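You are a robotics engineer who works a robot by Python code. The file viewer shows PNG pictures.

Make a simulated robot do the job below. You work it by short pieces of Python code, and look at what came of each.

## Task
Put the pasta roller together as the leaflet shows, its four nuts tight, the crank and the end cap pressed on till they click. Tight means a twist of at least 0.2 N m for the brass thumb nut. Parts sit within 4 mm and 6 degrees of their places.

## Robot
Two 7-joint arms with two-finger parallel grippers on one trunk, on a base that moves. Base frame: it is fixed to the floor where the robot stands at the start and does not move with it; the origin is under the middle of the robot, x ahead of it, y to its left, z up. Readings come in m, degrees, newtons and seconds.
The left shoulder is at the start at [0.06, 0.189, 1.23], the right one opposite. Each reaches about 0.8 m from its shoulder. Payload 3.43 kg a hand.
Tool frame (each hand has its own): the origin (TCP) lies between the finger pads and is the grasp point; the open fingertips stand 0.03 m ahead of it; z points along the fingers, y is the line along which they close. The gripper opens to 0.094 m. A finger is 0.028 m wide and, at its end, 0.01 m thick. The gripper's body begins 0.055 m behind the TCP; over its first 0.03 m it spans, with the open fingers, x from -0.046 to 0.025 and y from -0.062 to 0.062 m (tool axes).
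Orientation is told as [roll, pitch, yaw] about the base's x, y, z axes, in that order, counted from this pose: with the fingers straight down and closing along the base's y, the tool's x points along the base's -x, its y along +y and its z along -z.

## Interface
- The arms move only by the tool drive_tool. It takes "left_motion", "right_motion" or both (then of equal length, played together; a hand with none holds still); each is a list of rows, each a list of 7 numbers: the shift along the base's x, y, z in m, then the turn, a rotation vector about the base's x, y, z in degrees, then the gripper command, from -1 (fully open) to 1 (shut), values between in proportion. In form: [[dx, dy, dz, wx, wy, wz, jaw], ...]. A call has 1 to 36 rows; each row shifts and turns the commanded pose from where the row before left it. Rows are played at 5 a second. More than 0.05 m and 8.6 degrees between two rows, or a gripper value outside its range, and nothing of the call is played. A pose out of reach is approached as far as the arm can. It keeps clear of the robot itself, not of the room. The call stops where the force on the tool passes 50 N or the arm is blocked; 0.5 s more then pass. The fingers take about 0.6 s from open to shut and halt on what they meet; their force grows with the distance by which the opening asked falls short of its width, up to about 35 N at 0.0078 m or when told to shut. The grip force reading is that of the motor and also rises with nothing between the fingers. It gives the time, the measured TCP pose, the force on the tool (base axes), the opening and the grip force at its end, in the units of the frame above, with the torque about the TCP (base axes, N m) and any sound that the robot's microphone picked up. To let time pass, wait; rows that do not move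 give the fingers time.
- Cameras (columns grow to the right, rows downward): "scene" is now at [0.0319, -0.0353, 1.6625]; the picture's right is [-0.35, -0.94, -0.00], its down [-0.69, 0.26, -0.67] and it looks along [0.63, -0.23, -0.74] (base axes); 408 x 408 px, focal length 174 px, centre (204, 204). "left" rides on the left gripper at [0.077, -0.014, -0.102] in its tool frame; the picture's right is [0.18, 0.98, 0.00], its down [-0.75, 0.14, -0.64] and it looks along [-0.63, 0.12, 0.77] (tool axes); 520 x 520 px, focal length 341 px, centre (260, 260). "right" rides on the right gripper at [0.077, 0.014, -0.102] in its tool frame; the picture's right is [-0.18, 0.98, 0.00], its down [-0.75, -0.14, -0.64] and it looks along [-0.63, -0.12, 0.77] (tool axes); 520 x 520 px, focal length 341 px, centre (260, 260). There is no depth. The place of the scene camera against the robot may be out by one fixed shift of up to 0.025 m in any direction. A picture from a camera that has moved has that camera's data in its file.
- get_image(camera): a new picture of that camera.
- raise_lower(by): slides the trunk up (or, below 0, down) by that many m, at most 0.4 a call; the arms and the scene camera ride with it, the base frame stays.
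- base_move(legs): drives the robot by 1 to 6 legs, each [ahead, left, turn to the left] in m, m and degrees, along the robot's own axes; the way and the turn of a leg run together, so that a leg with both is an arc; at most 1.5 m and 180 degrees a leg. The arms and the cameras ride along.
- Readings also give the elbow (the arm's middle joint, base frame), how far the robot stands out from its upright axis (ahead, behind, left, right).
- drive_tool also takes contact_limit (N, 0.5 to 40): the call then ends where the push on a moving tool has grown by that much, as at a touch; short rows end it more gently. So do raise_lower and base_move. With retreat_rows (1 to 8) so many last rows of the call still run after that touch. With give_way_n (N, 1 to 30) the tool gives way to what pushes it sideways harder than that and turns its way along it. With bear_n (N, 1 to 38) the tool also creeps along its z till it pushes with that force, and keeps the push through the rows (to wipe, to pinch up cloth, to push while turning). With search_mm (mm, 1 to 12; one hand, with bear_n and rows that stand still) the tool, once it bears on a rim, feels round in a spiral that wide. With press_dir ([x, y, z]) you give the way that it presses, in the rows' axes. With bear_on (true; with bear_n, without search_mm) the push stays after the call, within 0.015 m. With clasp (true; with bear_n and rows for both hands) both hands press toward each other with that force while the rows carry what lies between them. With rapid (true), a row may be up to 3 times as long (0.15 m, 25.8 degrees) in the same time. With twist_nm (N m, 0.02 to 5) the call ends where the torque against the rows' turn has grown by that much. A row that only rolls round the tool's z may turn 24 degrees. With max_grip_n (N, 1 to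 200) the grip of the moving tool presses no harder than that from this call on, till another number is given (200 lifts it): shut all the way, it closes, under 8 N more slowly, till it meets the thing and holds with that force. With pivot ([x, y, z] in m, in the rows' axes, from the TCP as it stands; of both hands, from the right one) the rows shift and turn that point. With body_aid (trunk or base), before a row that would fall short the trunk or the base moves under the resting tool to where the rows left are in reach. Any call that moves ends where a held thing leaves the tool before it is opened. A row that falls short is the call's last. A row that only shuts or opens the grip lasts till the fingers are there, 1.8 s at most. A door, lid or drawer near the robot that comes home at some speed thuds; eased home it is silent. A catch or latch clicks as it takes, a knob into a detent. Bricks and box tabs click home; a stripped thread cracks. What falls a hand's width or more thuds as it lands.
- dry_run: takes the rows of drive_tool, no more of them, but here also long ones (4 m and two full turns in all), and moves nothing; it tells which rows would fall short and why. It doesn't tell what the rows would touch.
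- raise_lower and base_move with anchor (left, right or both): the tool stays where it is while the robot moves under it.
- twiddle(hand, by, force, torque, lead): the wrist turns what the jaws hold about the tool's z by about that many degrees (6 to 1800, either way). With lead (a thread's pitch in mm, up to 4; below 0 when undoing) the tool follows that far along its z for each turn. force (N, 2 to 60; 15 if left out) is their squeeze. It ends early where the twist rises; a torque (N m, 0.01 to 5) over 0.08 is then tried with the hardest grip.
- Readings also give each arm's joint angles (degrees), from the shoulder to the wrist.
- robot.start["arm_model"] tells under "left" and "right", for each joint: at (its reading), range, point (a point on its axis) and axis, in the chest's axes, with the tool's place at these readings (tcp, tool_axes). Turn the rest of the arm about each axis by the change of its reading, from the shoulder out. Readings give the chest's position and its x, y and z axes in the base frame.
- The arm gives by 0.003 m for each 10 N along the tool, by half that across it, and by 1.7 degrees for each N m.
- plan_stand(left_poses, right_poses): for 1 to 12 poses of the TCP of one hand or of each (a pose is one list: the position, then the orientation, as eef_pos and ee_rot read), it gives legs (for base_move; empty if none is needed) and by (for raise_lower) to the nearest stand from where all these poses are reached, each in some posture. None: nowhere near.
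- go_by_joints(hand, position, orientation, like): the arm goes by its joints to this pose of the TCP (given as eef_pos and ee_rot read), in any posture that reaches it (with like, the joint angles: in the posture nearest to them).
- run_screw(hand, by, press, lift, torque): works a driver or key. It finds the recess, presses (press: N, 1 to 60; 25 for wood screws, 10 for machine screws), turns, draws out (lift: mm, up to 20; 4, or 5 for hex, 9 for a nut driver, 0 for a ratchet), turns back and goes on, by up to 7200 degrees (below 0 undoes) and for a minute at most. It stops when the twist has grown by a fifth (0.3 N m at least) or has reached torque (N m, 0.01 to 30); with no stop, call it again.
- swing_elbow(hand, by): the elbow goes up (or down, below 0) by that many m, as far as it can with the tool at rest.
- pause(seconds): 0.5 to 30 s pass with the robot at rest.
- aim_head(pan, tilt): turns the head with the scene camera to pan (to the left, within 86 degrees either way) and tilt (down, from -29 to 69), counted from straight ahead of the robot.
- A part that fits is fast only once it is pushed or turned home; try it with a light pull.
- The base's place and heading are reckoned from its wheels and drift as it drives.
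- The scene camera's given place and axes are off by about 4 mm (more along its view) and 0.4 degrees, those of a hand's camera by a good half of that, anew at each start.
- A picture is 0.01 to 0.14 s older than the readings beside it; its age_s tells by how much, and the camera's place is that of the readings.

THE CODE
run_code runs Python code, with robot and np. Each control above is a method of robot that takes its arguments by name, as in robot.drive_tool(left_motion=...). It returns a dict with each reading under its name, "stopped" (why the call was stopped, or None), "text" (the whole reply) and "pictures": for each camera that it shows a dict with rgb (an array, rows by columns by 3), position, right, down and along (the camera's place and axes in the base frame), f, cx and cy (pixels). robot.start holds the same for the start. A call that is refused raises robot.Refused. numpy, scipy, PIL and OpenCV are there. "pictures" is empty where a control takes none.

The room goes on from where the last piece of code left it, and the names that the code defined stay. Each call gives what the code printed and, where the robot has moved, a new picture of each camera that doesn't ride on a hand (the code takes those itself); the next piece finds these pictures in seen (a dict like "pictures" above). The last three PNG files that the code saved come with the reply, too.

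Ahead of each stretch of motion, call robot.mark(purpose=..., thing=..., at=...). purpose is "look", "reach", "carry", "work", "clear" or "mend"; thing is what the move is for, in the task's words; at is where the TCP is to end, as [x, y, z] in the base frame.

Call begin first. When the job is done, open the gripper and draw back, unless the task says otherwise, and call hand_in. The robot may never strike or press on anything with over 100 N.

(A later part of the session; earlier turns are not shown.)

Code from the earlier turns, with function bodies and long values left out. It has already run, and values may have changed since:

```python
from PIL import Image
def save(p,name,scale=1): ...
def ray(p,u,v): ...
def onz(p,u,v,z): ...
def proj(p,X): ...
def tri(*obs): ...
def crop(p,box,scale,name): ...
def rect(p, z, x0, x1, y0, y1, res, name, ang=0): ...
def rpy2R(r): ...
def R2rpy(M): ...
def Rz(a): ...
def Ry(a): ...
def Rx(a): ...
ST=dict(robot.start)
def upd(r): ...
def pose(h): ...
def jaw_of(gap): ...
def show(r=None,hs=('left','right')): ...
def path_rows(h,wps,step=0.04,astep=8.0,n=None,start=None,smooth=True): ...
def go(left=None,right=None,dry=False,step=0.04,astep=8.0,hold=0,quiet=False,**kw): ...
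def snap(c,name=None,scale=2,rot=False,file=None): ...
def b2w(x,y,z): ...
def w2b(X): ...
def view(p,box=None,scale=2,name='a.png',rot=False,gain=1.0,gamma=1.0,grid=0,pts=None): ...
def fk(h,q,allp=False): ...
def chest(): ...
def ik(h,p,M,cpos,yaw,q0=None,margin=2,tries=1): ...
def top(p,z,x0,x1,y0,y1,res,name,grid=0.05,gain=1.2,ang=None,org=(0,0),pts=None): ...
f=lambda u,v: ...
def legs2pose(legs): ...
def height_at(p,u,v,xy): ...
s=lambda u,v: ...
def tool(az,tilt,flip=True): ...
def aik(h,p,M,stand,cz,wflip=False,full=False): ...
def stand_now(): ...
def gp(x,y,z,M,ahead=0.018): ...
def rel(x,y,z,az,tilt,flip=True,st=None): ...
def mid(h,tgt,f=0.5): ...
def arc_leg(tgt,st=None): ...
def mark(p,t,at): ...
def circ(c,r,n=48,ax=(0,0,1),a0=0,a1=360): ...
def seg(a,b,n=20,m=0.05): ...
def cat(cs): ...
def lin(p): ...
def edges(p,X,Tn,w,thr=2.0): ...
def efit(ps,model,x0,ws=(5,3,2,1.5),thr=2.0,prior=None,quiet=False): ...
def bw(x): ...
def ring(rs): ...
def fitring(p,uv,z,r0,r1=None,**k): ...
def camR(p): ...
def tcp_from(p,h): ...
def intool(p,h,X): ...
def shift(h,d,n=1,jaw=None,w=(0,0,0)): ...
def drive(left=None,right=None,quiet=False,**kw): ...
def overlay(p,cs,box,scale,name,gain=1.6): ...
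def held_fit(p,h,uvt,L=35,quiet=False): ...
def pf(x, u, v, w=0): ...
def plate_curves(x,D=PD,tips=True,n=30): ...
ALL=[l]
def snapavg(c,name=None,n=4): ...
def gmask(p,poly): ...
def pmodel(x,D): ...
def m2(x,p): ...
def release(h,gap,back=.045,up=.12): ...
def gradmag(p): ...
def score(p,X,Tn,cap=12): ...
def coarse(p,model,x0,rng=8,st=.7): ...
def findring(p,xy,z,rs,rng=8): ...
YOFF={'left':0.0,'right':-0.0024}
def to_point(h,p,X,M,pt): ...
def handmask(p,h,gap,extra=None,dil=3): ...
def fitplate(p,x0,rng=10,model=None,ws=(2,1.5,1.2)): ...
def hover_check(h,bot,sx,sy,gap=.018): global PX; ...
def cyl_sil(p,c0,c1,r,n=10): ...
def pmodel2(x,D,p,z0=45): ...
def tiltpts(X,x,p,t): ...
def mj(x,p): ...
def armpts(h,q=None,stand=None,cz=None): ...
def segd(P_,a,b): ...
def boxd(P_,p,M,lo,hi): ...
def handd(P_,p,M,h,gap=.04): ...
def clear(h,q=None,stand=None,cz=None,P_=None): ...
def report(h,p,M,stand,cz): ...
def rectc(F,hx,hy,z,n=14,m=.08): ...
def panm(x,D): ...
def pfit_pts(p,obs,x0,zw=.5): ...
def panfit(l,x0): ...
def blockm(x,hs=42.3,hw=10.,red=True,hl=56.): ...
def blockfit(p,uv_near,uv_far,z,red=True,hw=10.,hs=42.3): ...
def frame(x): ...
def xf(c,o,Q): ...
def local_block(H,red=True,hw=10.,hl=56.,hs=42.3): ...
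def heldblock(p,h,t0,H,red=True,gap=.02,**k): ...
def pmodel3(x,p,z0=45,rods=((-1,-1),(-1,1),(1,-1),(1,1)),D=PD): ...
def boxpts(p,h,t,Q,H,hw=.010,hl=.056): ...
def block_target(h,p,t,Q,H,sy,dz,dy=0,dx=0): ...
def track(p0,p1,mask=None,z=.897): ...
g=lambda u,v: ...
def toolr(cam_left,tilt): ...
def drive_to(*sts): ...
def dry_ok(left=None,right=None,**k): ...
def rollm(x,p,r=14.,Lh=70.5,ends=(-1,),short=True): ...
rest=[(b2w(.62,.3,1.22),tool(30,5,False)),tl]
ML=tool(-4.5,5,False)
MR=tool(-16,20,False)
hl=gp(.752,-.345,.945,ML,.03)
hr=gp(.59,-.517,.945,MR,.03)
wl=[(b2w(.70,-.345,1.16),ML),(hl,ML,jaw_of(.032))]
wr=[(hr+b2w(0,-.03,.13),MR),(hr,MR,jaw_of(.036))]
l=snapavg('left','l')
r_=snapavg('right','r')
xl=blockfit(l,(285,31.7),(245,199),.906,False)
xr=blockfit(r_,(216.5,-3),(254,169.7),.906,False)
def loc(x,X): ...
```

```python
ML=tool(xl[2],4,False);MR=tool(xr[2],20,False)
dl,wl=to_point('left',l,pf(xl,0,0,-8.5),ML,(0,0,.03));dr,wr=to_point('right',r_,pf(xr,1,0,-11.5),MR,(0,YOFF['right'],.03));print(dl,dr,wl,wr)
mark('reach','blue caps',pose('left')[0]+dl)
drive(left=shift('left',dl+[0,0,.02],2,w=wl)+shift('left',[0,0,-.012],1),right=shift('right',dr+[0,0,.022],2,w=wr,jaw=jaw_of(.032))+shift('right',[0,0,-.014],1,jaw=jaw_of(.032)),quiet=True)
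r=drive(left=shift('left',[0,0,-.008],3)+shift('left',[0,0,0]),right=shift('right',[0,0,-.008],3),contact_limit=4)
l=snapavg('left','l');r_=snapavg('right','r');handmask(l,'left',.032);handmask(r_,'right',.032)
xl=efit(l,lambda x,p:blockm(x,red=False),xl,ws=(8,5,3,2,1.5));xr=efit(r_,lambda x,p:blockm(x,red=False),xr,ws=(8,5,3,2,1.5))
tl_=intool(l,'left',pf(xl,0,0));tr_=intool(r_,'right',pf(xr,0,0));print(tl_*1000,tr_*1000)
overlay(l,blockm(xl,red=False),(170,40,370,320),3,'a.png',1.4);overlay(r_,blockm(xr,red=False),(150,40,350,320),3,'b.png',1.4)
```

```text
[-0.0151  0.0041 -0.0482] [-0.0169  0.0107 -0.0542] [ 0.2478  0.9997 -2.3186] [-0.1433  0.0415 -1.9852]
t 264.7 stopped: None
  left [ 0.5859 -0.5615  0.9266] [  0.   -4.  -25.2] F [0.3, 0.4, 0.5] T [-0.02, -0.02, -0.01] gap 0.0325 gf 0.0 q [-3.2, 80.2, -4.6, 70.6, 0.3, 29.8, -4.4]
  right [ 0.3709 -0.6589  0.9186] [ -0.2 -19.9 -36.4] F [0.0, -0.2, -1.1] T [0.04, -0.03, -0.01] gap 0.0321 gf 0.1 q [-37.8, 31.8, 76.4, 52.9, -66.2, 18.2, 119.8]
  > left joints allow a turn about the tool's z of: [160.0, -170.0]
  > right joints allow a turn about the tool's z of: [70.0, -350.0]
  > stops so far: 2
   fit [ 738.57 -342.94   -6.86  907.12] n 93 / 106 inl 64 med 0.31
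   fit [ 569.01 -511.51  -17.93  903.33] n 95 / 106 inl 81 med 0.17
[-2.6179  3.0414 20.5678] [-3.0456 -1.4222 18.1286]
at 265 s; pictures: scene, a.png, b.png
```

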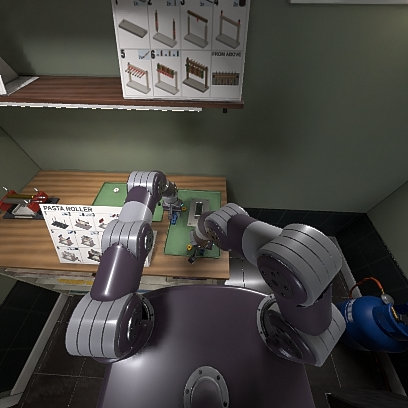

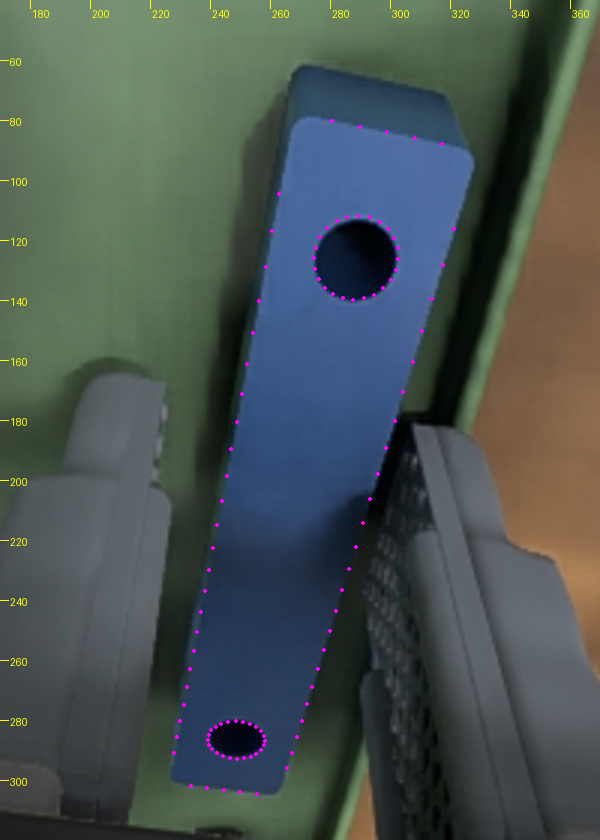

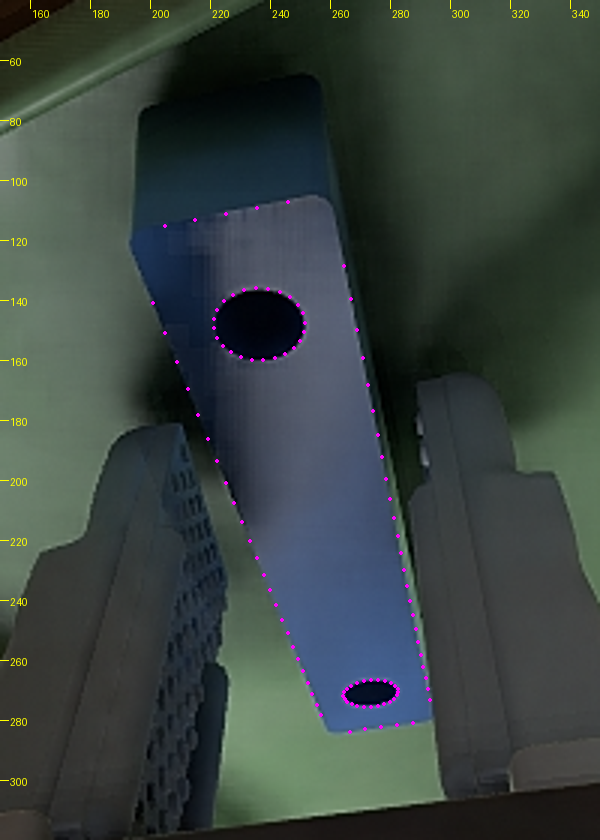

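```python
drive(left=shift('left',ML[:,1]*tl_[1]*.9+[0,0,.0005])+shift('left',[0,0,0],1,1),right=shift('right',MR[:,1]*(tr_[1]-YOFF['right']))+shift('right',[0,0,0],1,1))
tl=rel(.41,.19,1.235,0,4,False);tr=rel(.42,-.10,1.235,0,20,False)
pl_,Ml_=pose('left');pr_,Mr_=pose('right')
wl=[(pl_+[0,0,.05],None),(b2w(.69,-.345,1.16),None),(b2w(.64,-.34,1.225),None),tl];wr=[(pr_+[0,0,.05],None),tr]
if .015<ST['left_finger_gap']<.022 and .015<ST['right_finger_gap']<.022 and dry_ok(left=wl,right=wr):
    mark('carry','blue caps',b2w(.778,.58,1.02))
    go(left=wl,right=wr)
    if min(ST['left_finger_gap'],ST['right_finger_gap'])>.015:
        drive_to((.18,.33,0))
        l=snapavg('left','l');r_=snapavg('right','r')
        tL,QL,HL,cl=heldblock(l,'left',np.array([-.0026,0,.021]),19,False);tR,QR,HR,cr=heldblock(r_,'right',np.array([-.003,-.0024,.018]),19,False)
        overlay(l,cl,(100,20,420,320),3.3,'a.png',1.6);overlay(r_,cr,(160,20,330,320),2.5,'b.png',1.6)
```

```text
t 265.4 stopped: None
  left [ 0.5862 -0.5595  0.9269] [  0.2  -3.9 -25.3] F [0.5, 0.2, 0.7] T [0.04, 0.03, -0.02] gap 0.0191 gf 35.2 q [-2.9, 80.3, -4.6, 70.4, 0.4, 30.0, -4.7]
  right [ 0.3711 -0.6585  0.919 ] [ -0.2 -19.8 -36.4] F [-0.6, 0.3, 1.0] T [0.01, 0.07, 0.05] gap 0.0188 gf 35.0 q [-37.9, 31.9, 76.0, 53.2, -65.9, 18.1, 119.5]
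  > left joints allow a turn about the tool's z of: [160.0, -170.0]
  > right joints allow a turn about the tool's z of: [70.0, -350.0]
  > stops so far: 2
12 rows; every row is in reach
t 267.8 stopped: stopped in row 10 (left hand): the held thing left the tool; the commanded pose is now the measured one
  left [ 0.5298 -0.5369  1.189 ] [  0.2  -4.1 -25.4] F [0.0, -0.1, -0.6] T [-0.06, -0.01, -0.02] gap 0.0 gf 25.3 q [-3.0, 36.7, -3.9, 98.9, 0.3, 44.1, -4.5]
  right [ 0.3639 -0.7223  1.1372] [  0.2 -19.9 -24.6] F [-0.6, 0.1, -1.1] T [-0.02, 0.04, 0.01] gap 0.0188 gf 35.1 q [-25.5, 7.5, 35.8, 109.1, -45.7, 14.5, 75.3]
  > left joints allow a turn about the tool's z of: [160.0, -170.0]
  > right joints allow a turn about the tool's z of: [120.0, -270.0]
  > heard: thud
  > stops so far: 2
  > stopped in row 10 (left hand): the held thing left the tool; the commanded pose is now the measured one
at 268 s; pictures: scene
```

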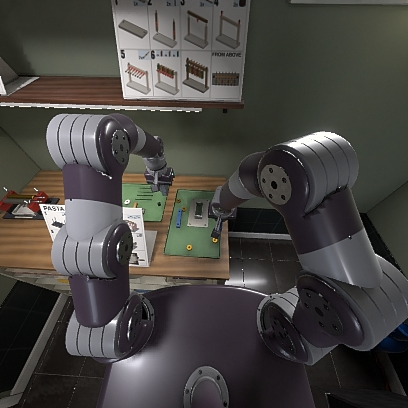

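```python
l=snapavg('left','l');r_=snapavg('right','r');s_=snapavg('scene','s')
view(l,(0,0,520,330),2.5,'a.png',False,1.4,grid=20);view(r_,(100,0,420,330),2.5,'b.png',False,1.3,grid=20);view(s_,(130,165,240,270),8,'c.png',False,1.2,grid=20)
```

```text
at 268 s; pictures: a.png, b.png, c.png
```

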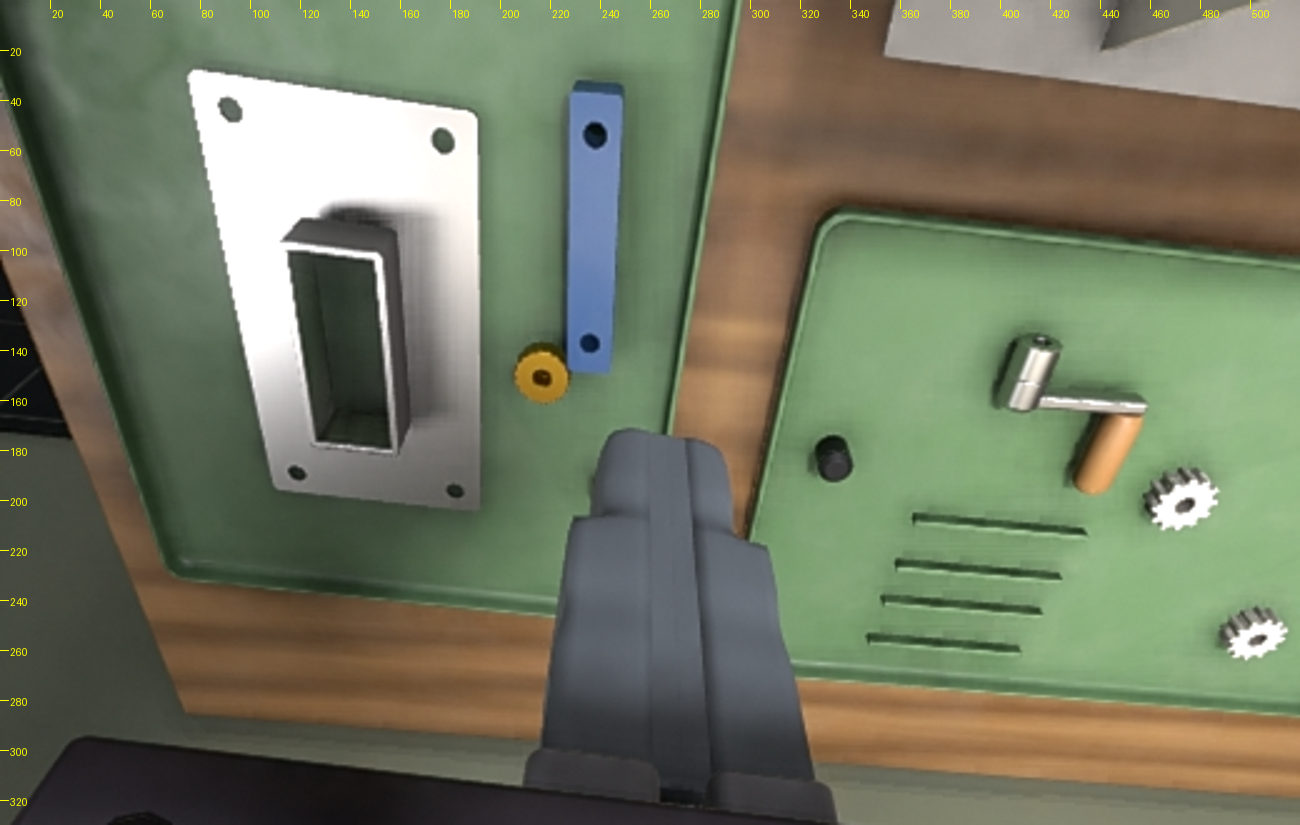

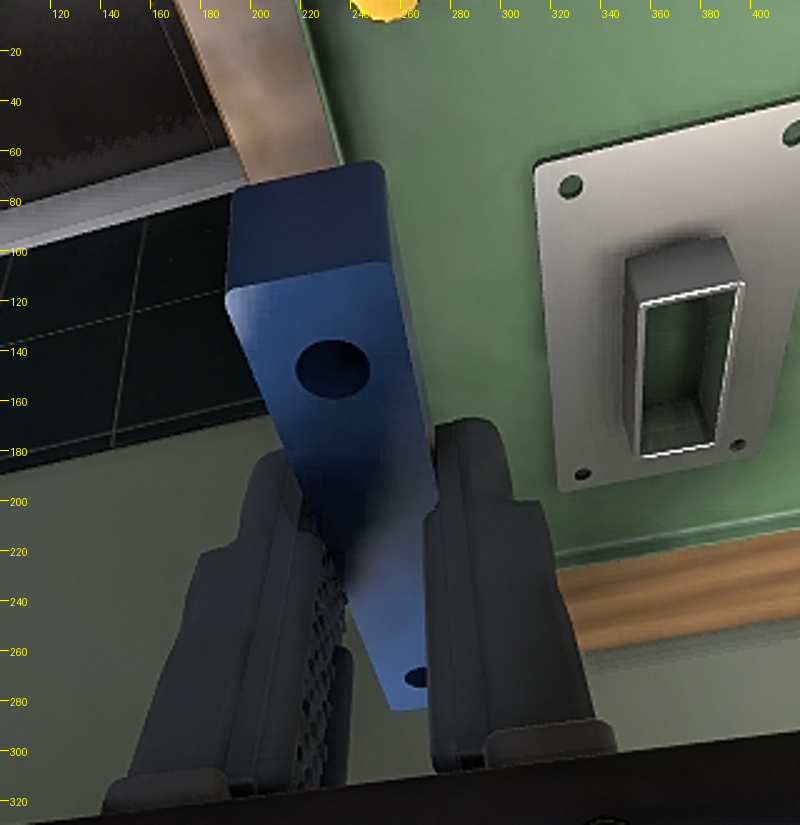

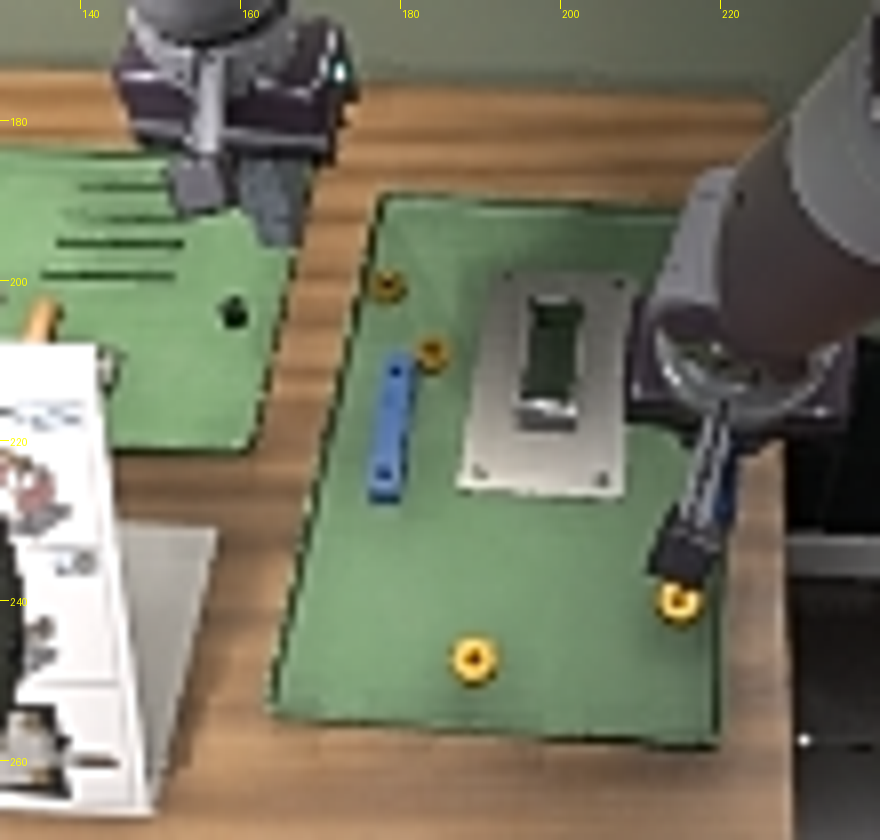

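```python
handmask(l,'left',.001);xl=blockfit(l,(238.3,54),(235.8,137.3),.906,False)
print('nut',loc(xl,onz(l,216.8,151,.903)))
ML=tool(xl[2],4,False);xl[3]=906;xl[:2]=(w2b(onz(l,238.3,54,.906))+w2b(onz(l,235.8,137.3,.906)))[:2]*500
d,w=to_point('left',l,pf(xl,0,0,22),ML,(0,0,.03));tgt=pose('left')[0]+d
mark('mend','blue cap',tgt-[0,0,.037])
go(left=[(tgt+[0,0,.08],ML,jaw_of(.034)),(tgt,ML)],hold=1)
l=snapavg('left','l');handmask(l,'left',.034);xl=efit(l,lambda x,p:blockm(x,red=False),coarse(l,lambda x,p:blockm(x,red=False),xl,6,1),ws=(5,3,2,1.5))
overlay(l,blockm(xl,red=False),(160,0,380,300),3,'a.png',1.4)
```

```text
holes [ 719.08 -366.44   -0.59  902.91]
   fit [ 717.95 -366.31   -0.56  906.8 ] n 106 / 106 inl 85 med 0.18
nut [ 62.0745 -22.1544  -3.803 ]
t 269.5 stopped: None
  left [ 0.5561 -0.575   0.9586] [ -0.3  -4.1 -18.9] F [0.5, 0.7, -0.8] T [-0.03, -0.01, -0.02] gap 0.0337 gf 0.1 q [-5.9, 68.3, 3.8, 77.9, -0.2, 25.8, 5.0]
  > left joints allow a turn about the tool's z of: [180.0, -160.0]
  > stops so far: 2
   fit [ 717.2  -365.79   -0.58  905.77] n 106 / 106 inl 80 med 0.24
at 270 s; pictures: scene, a.png
```

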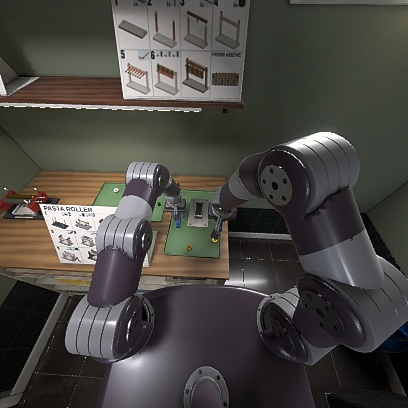

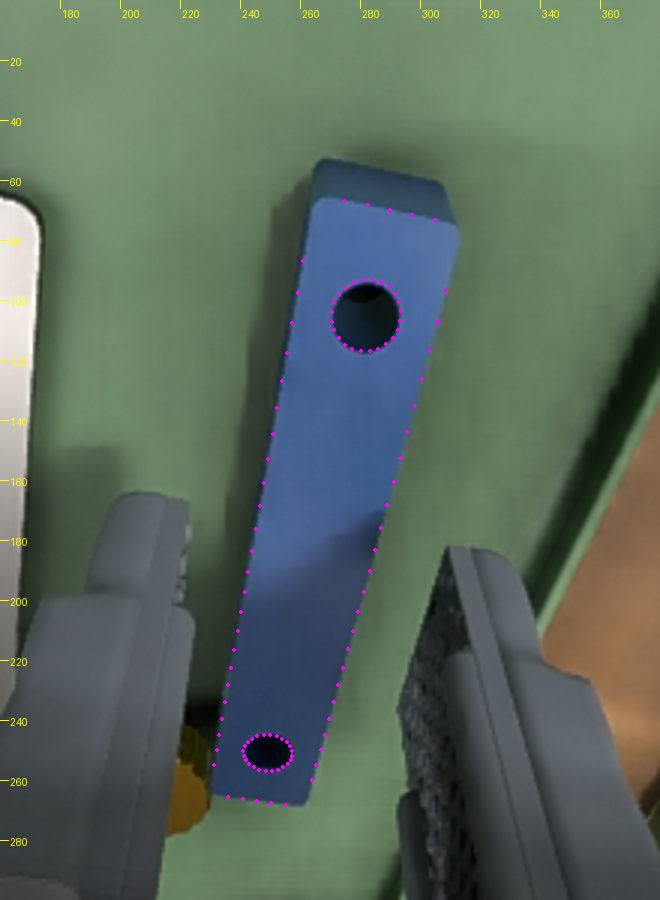

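```python
x=efit(l,lambda x,p:xf(local_block(x[0],False),*frame([*xl,0])),[17],ws=(4,2,1.5));HB=x[0]
ML=tool(xl[2],4,False);d,w=to_point('left',l,pf(xl,0,0,-(HB-2.5)),ML,(0,0,.03));print(d,w)
drive(left=shift('left',d+[0,0,.007],2,w=w),quiet=True)
r=drive(left=shift('left',[0,0,-.007],3)+shift('left',[0,0,0]),contact_limit=4)
l=snapavg('left','l');handmask(l,'left',.034);xl=efit(l,lambda x,p:blockm(x,red=False),xl,ws=(8,5,3,2,1.5));tl_=intool(l,'left',pf(xl,0,0));print(tl_*1000)
drive(left=(shift('left',ML[:,1]*tl_[1]*.9+[0,0,.001*bool(r['stopped'])]) if abs(tl_[1])>.001 or r['stopped'] else [])+shift('left',[0,0,0],1,1))
mark('carry','blue caps',b2w(.778,.58,1.02))
drive(left=shift('left',[0,0,.04],2)+shift('left',[0,0,0],2))
l=snapavg('left','l');tL,QL,HL,cl=heldblock(l,'left',np.array([tl_[0],0,tl_[2]]),HB,False);print(tL*1000);overlay(l,cl,(160,20,380,330),2.5,'a.png',1.4)
```

```text
fit [20.08] n 116 / 116 inl 90 med 0.22
[ 0.007   0.0003 -0.0397] [ 0.4026  0.0792 -0.0125]
t 271.2 stopped: None
  left [ 0.5633 -0.5746  0.9195] [  0.2  -4.2 -19. ] F [-1.0, 0.3, 0.0] T [0.01, 0.01, -0.02] gap 0.0337 gf 0.0 q [-5.7, 76.2, 3.1, 70.0, -1.2, 26.5, 5.7]
  > left joints allow a turn about the tool's z of: [180.0, -160.0]
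  > stops so far: 2
   fit [ 718.88 -365.2    -0.45  905.48] n 94 / 106 inl 65 med 0.33
[ 1.4559  0.2562 12.4418]
t 272.0 stopped: None
  left [ 0.5635 -0.5746  0.9195] [  0.2  -4.2 -19. ] F [-1.1, -0.2, -0.2] T [-0.03, -0.06, 0.02] gap 0.0193 gf 35.0 q [-5.7, 76.2, 3.1, 70.0, -1.2, 26.6, 5.7]
  > left joints allow a turn about the tool's z of: [180.0, -160.0]
  > stops so far: 2
t 273.0 stopped: None
  left [ 0.5663 -0.5715  0.9602] [  0.2  -4.1 -19. ] F [-0.4, 0.0, -0.7] T [0.01, -0.01, 0.02] gap 0.0 gf 27.4 q [-5.4, 69.4, 3.4, 74.9, -1.0, 28.2, 5.2]
  > left joints allow a turn about the tool's z of: [170.0, -160.0]
  > stops so far: 2
   fit [ 718.19 -361.82   -0.21  949.14   -1.66   20.08] n 17 / 116 inl 15 med 0.18
[ 1.6197 -0.3306 10.9548]
at 273 s; pictures: scene, a.png
```

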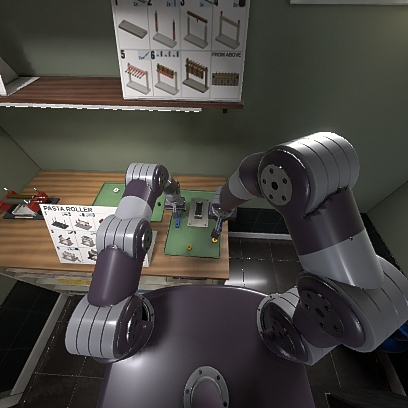

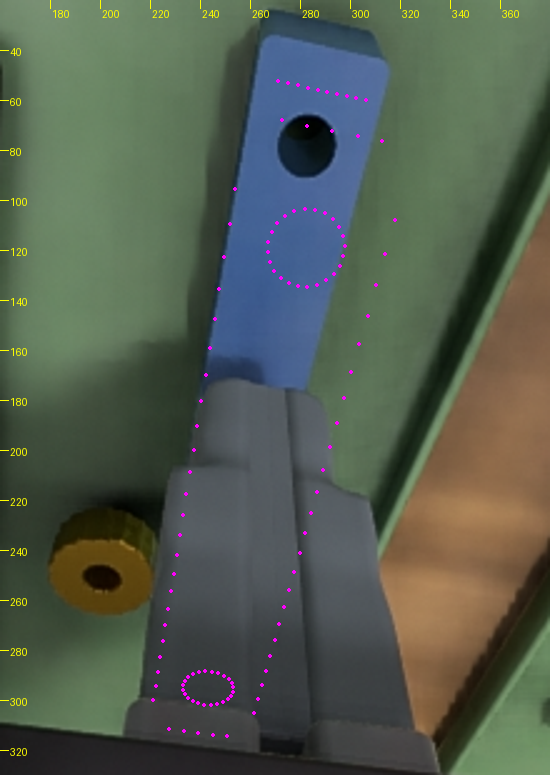

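```python
handmask(l,'left',.001)
x0=xl.copy();x0[0]-=8
xl=efit(l,lambda x,p:blockm(x,red=False),coarse(l,lambda x,p:blockm(x,red=False),x0,10,1),ws=(4,3,2,1.5),prior=[0,0,0,.5])
overlay(l,blockm(xl,red=False),(220,10,340,190),5,'a.png',1.5)
view(ALL[-2],(180,40,380,330),3.3,'b.png',False,1.5,grid=20)
r=upd(robot.pause(seconds=0.5)) if False else None
r_=snapavg('right','r');tR,QR,HR,cr=heldblock(r_,'right',np.array([-.003,-.0024,.018]),20,False);print(tR*1000,ST['right_finger_gap'])
```

```text
fit [ 717.36 -360.66   -0.72  907.63] n 53 / 106 inl 40 med 0.17
   fit [ 580.49 -570.9    -6.3  1120.88    0.19   19.83] n 69 / 116 inl 56 med 0.2
[-2.399  -2.535  17.7552] 0.0188
at 273 s; pictures: a.png, b.png
```

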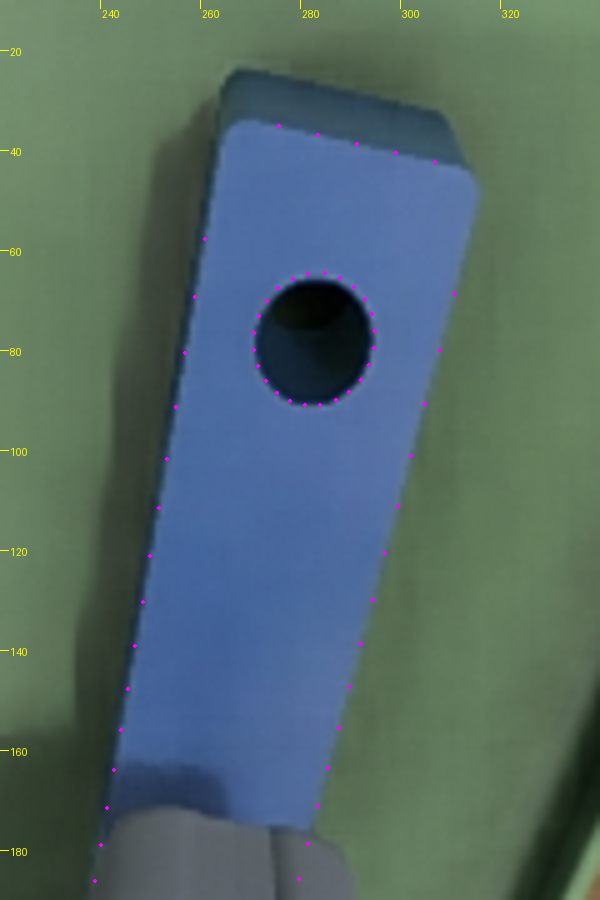

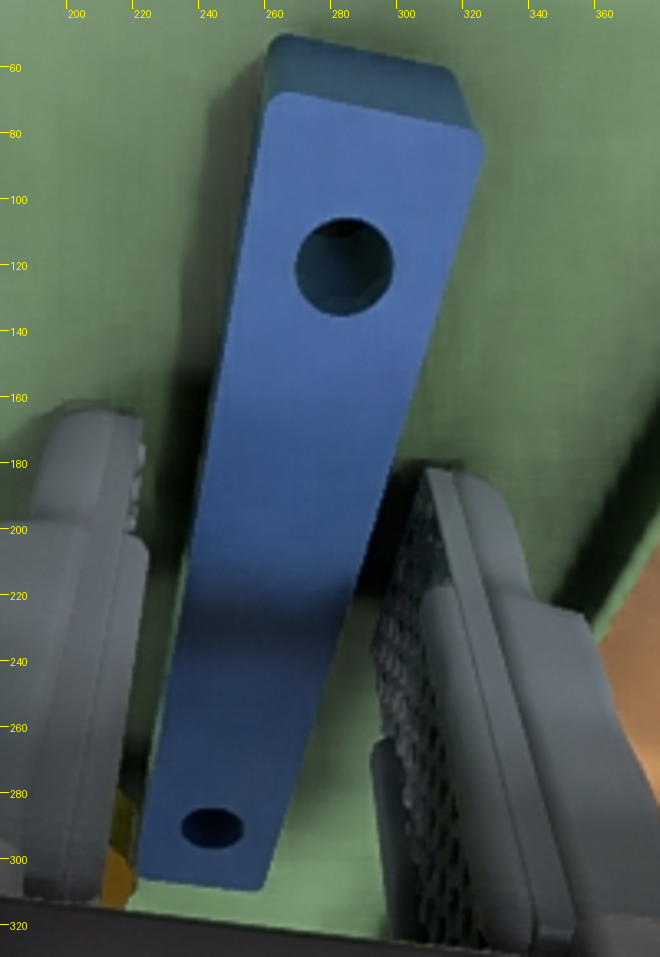

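```python
show()
print(ST.keys())
```

```text
save (p, name, scale=1)
ray (p, u, v)
onz (p, u, v, z)
proj (p, X)
tri (*obs)
crop (p, box, scale, name)
rect (p, z, x0, x1, y0, y1, res, name, ang=0)
rpy2R (r)
R2rpy (M)
Rz (a)
Ry (a)
Rx (a)
upd (r)
pose (h)
jaw_of (gap)
show (r=None, hs=('left', 'right'))
path_rows (h, wps, step=0.04, astep=8.0, n=None, start=None, smooth=True)
snap (c, name=None, scale=2, rot=False, file=None)
b2w (x, y, z)
w2b (X)
snapavg (c, name=None, n=4)
view (p, box=None, scale=2, name='a.png', rot=False, gain=1.0, gamma=1.0, grid=0, pts=None)
fk (h, q, allp=False)
chest ()
ik (h, p, M, cpos, yaw, q0=None, margin=2, tries=1)
top (p, z, x0, x1, y0, y1, res, name, grid=0.05, gain=1.2, ang=None, org=(0, 0), pts=None)
f (u, v)
legs2pose (legs)
g (u, v)
height_at (p, u, v, xy)
s (u, v)
tool (az, tilt, flip=True)
aik (h, p, M, stand, cz, wflip=False, full=False)
stand_now ()
gp (x, y, z, M, ahead=0.018)
rel (x, y, z, az, tilt, flip=True, st=None)
mid (h, tgt, f=0.5)
arc_leg (tgt, st=None)
mark (p, t, at)
circ (c, r, n=48, ax=(0, 0, 1), a0=0, a1=360)
seg (a, b, n=20, m=0.05)
cat (cs)
lin (p)
edges (p, X, Tn, w, thr=2.0)
efit (ps, model, x0, ws=(5, 3, 2, 1.5), thr=2.0, prior=None, quiet=False)
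bw (x)
ring (rs)
fitring (p, uv, z, r0, r1=None, **k)
m (x, p)
camR (p)
tcp_from (p, h)
intool (p, h, X)
shift (h, d, n=1, jaw=None, w=(0, 0, 0))
drive (left=None, right=None, quiet=False, **kw)
overlay (p, cs, box, scale, name, gain=1.6)
held_fit (p, h, uvt, L=35, quiet=False)
pf (x, u, v, w=0)
plate_curves (x, D={'hx': 75.0, 'hy': 120.0, 'rx': 42.5, 'ry': 87.0, 'zt': 891.0, 'H': 124.0}, tips=True, n=30)
_sa (c, name=None, n=6)
gmask (p, poly)
pmodel (x, D)
m2 (x, p)
release (h, gap, back=0.045, up=0.12)
gradmag (p)
score (p, X, Tn, cap=12)
coarse (p, model, x0, rng=8, st=0.7)
findring (p, xy, z, rs, rng=8)
to_point (h, p, X, M, pt)
handmask (p, h, gap, extra=None, dil=3)
fitplate (p, x0, rng=10, model=None, ws=(2, 1.5, 1.2))
hover_check (h, bot, sx, sy, gap=0.018)
cyl_sil (p, c0, c1, r, n=10)
pmodel2 (x, D, p, z0=45)
tiltpts (X, x, p, t)
mj (x, p)
armpts (h, q=None, stand=None, cz=None)
segd (P_, a, b)
boxd (P_, p, M, lo, hi)
handd (P_, p, M, h, gap=0.04)
clear (h, q=None, stand=None, cz=None, P_=None)
report (h, p, M, stand, cz)
rectc (F, hx, hy, z, n=14, m=0.08)
panm (x, D)
pfit_pts (p, obs, x0, zw=0.5)
panfit (l, x0)
blockm (x, hs=42.3, hw=10.0, red=True, hl=56.0)
blockfit (p, uv_near, uv_far, z, red=True, hw=10.0, hs=42.3)
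frame (x)
xf (c, o, Q)
local_block (H, red=True, hw=10.0, hl=56.0, hs=42.3)
heldblock (p, h, t0, H, red=True, gap=0.02, **k)
pmodel3 (x, p, z0=45, rods=((-1, -1), (-1, 1), (1, -1), (1, 1)), D={'hx': 74.2, 'hy': 119.8, 'rx': 42.3, 'ry': 85.6, 'H': 122.5, 'l0': -73.0, 'l1': -65.0, 'ly': 50.2})
boxpts (p, h, t, Q, H, hw=0.01, hl=0.056)
block_target (h, p, t, Q, H, sy, dz, dy=0, dx=0)
track (p0, p1, mask=None, z=0.897)
toolr (cam_left, tilt)
drive_to (*sts)
dry_ok (left=None, right=None, **k)
rollm (x, p, r=14.0, Lh=70.5, ends=(-1,), short=True)
loc (x, X)
t 273.0 stopped: None
  left [ 0.5663 -0.5715  0.9602] [  0.2  -4.1 -19. ] F [-0.4, 0.0, -0.7] T [0.01, -0.01, 0.02] gap 0.0 gf 27.4 q [-5.4, 69.4, 3.4, 74.9, -1.0, 28.2, 5.2]
  right [ 0.3632 -0.7218  1.1374] [  0.2 -20.1 -24.7] F [-1.1, 1.1, -0.5] T [0.01, 0.04, 0.01] gap 0.0188 gf 34.7 q [-25.7, 7.2, 36.2, 109.1, -46.0, 14.5, 75.8]
  > left joints allow a turn about the tool's z of: [170.0, -160.0]
  > stops so far: 2
dict_keys(['stopped', 'text', 'time_s', 'left_eef_pos', 'left_ee_rot', 'left_contact_force', 'left_wrist_torque', 'left_finger_gap', 'left_gripper_force', 'left_joint angles', 'left_elbow', 'right_eef_pos', 'right_ee_rot', 'right_contact_force', 'right_wrist_torque', 'right_finger_gap', 'right_gripper_force', 'right_joint angles', 'right_elbow', 'trunk travel left (down, up)', 'robot x, y, heading', 'stands out', 'chest position', 'chest axes', 'head pan, tilt', 'pictures', 'arm_model', "left joints allow a turn about the tool's z of", 'left hand out of reach, approached as far as the arm can', "right joints allow a turn about the tool's z of", 'stops so far', 'stopped in leg 1', 'stopped in row 11 (left hand)', 'left_mean force', 'right_mean force', 'stopped in row 18 (right hand)', 'stopped in leg 2', 'stopped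 in row 17 (left hand)', 'stopped in row 17 (right hand)', 'stopped in row 9 (left hand)', 'stopped in row 18 (left hand)', 'stopped in row 7 (right hand)', 'stopped in row 3 (right hand)', 'stopped in row 16 (right hand)', 'stopped in row 7 (left hand)', 'cut short', 'heard', 'stopped in row 10 (left hand)'])
at 273 s; pictures: none, as the robot has not moved
```

```python
pl=snapavg('left','m0'); view(pl,scale=2,name='a.png',gain=1.3)
ps=snapavg('scene','m0s'); view(ps,scale=2.5,name='b.png',gain=1.2)
```

```text
at 273 s; pictures: a.png, b.png
```

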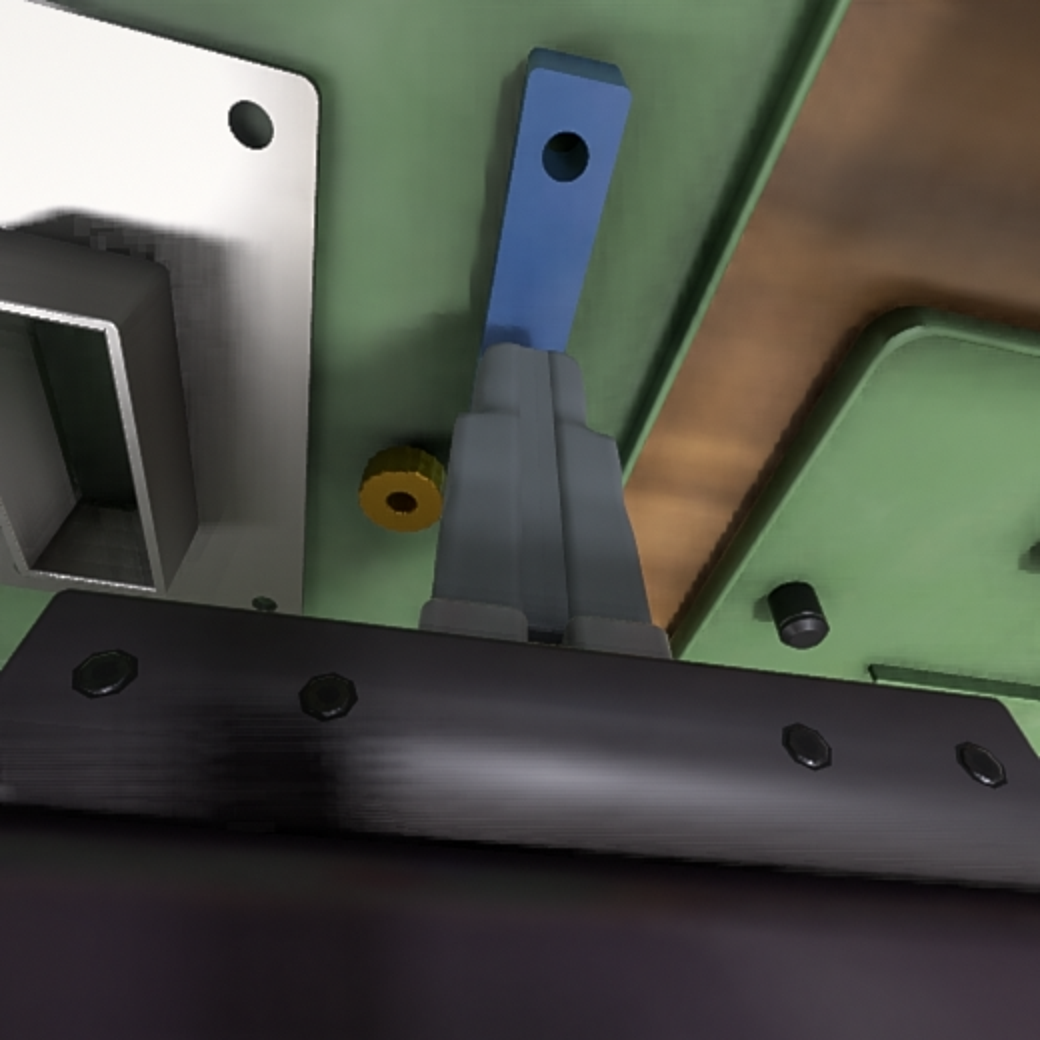

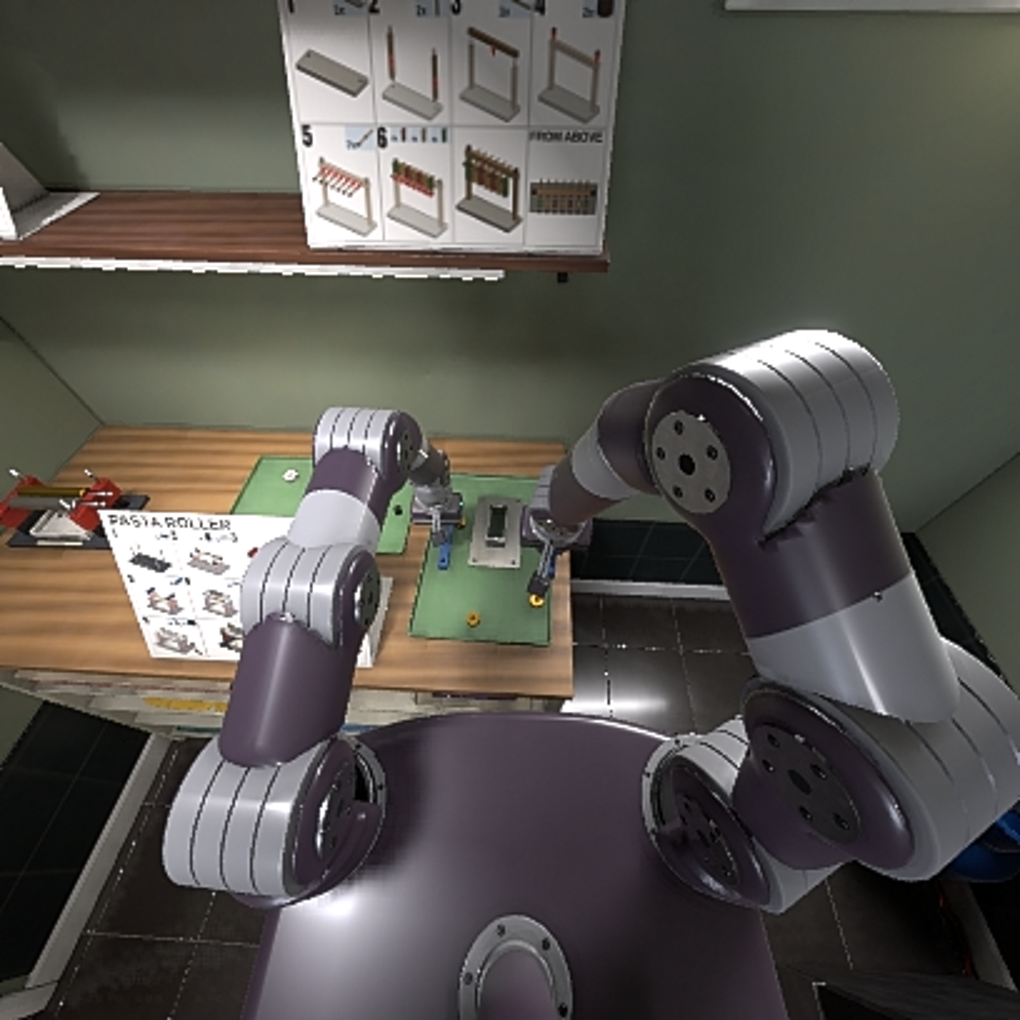

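```python
print([(i,p.get('cam'),p.get('t')) for i,p in enumerate(ALL)][-16:])
L=[p for p in ALL[-16:] if p.get('cam')=='left'][-6:]
im=np.concatenate([np.concatenate([np.asarray(p['rgb'],float) for p in L[:3]],1),np.concatenate([np.asarray(p['rgb'],float) for p in L[3:6]],1)],0)
Image.fromarray(np.clip(im*1.3,0,255).astype(np.uint8)).save('a.png')
pr=snapavg('right','m0r'); view(pr,scale=2,name='b.png',gain=1.3)
for p in L:
    a,B=tcp_from(p,'left');print(p['t'],(w2b(a)*1000).round(1),R2rpy(B))
print(xl)
```

```text
[(53, 'left', 242.2), (54, 'left', 245.2), (55, 'left', 249.2), (56, 'left', 262.8), (57, 'right', 262.8), (58, 'left', 264.7), (59, 'right', 264.7), (60, 'left', 267.8), (61, 'right', 267.8), (62, 'scene', 267.8), (63, 'left', 269.5), (64, 'left', 271.2), (65, 'left', 273.0), (66, 'right', 273.0), (67, 'left', 273.0), (68, 'scene', 273.0)]
264.7 [ 734.2 -345.5  927.4] [  0.0856  -4.0041 -25.3287]
267.8 [ 674.2 -341.9 1187.6] [  0.0748  -4.0629 -25.2325]
269.5 [ 708.6 -368.2  957.8] [ -0.3556  -4.2064 -19.0381]
271.2 [ 719.4 -365.5  918. ] [  0.2614  -4.1422 -19.0595]
273.0 [ 719.  -361.5  960.2] [  0.1901  -4.146  -19.0366]
273.0 [ 719.  -361.5  960.2] [  0.1901  -4.146  -19.0366]
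[ 717.3599 -360.6601   -0.72    907.6252]
at 273 s; pictures: a.png, b.png
```

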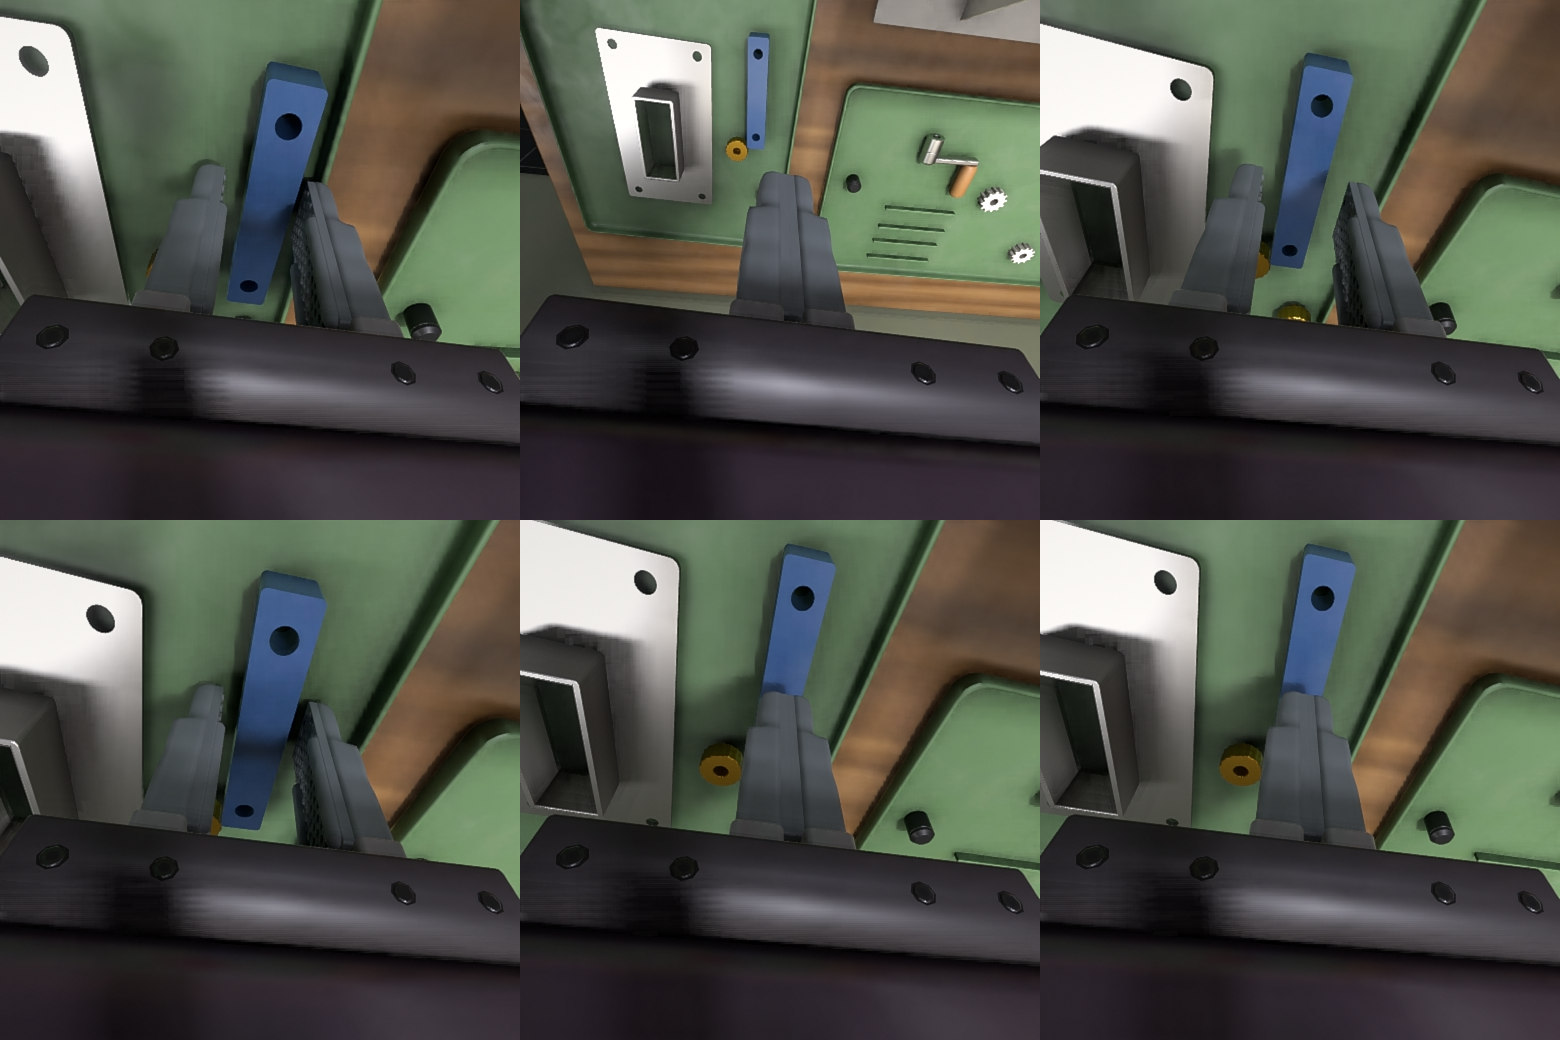

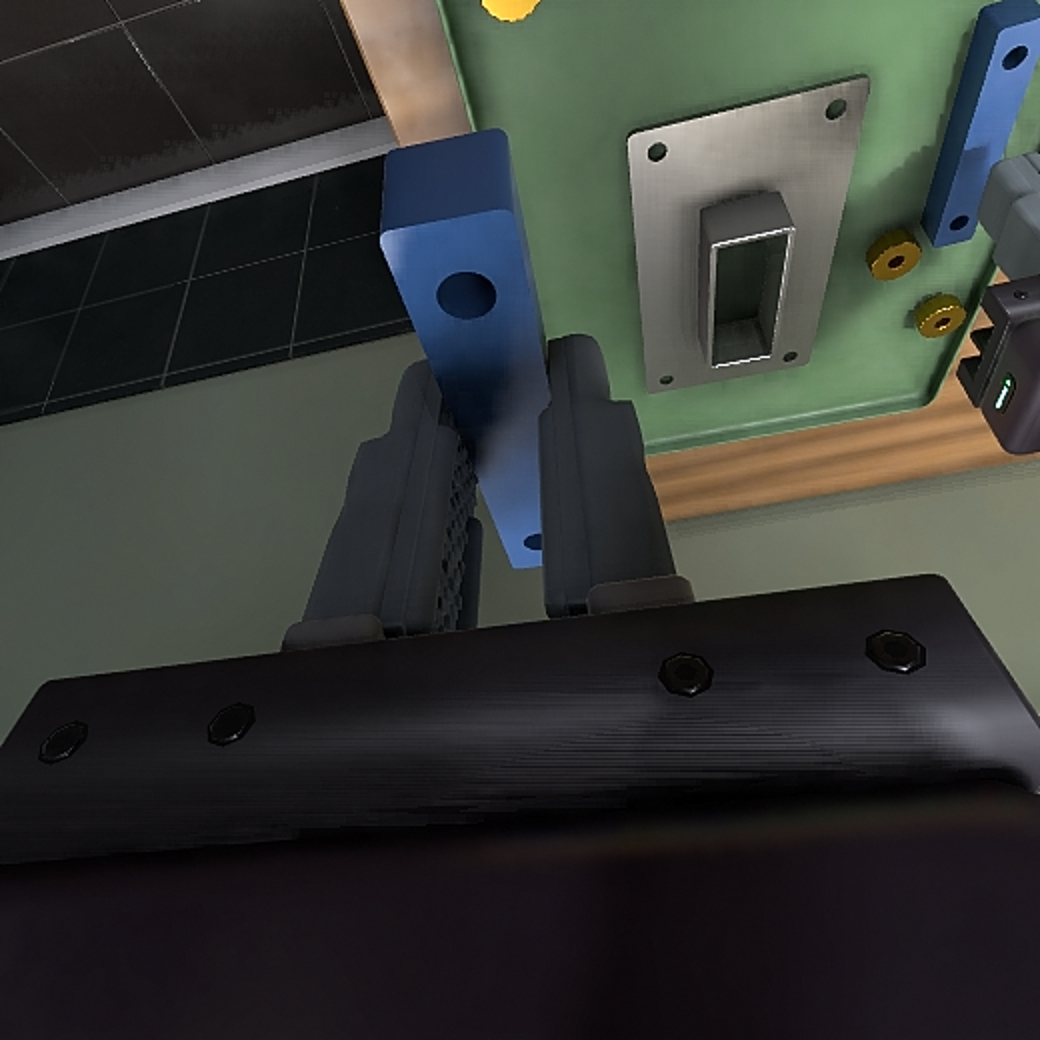

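```python
pl=snapavg('left','m1');handmask(pl,'left',0.0)
xl2=efit(pl,lambda x,p:blockm([x[0],x[1],x[2],906.5],42.3,10.,False),[717.4,-360.7,-0.7],ws=(3,2,1.5));print(xl2)
M=tool(xl2[2],20,False);X=bw([xl2[0],xl2[1],906.5])
d,w=to_point('left',pl,X,M,[0,0,.0178]);p0,M0=pose('left');pg=p0+d;print(d,w,w2b(pg))
wp=[(pg-.034*M[:,2],M,jaw_of(.040)),(pg,M,jaw_of(.040))]
print(report('left',pg,M,stand_now(),1.30))
go(left=wp,dry=True)
```

```text
fit [ 717.63 -360.56   -0.71] n 53 / 106 inl 41 med 0.27
[ 717.628  -360.5624   -0.7137]
[-0.0068  0.0034 -0.037 ] [ -5.3705 -14.9178  -0.2159] [ 0.7109 -0.3612  0.9232]
left slope 45 .. 73 clear 0.053 .. 0.054 best (53.3, array([ -5.,  59.,  29.,  72., -53.,   2.,  57.])) {'fing': np.float64(0.134), 'body': np.float64(0.076), 'cam': np.float64(0.095)}
None
3 rows; every row is in reach
at 273 s; pictures: scene
```

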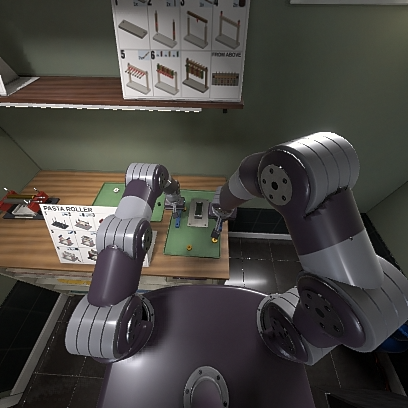

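```python
mark('mend','blue cap',pg)
rows=path_rows('left',wp[:1],astep=5.5);rows=[r[:6]+[jaw_of(.040)] for r in rows]
rows+=shift('left',.034*M[:,2],3,jaw_of(.040))
drive(left=rows)
pl=snapavg('left','m2');view(pl,scale=2,name='a.png',gain=1.3)
print(intool(pl,'left',X)*1000)
```

```text
t 274.6 stopped: None
  left [ 0.5601 -0.5696  0.9224] [ -0.2 -19.6 -19. ] F [0.1, 1.0, 0.4] T [-0.03, 0.02, -0.01] gap 0.0398 gf 0.2 q [-5.8, 56.7, 34.8, 66.7, -33.8, 2.6, 38.4]
  > left joints allow a turn about the tool's z of: [330.0, -160.0]
  > stops so far: 2
[ 0.209   1.4265 16.4986]
at 275 s; pictures: scene, a.png
```

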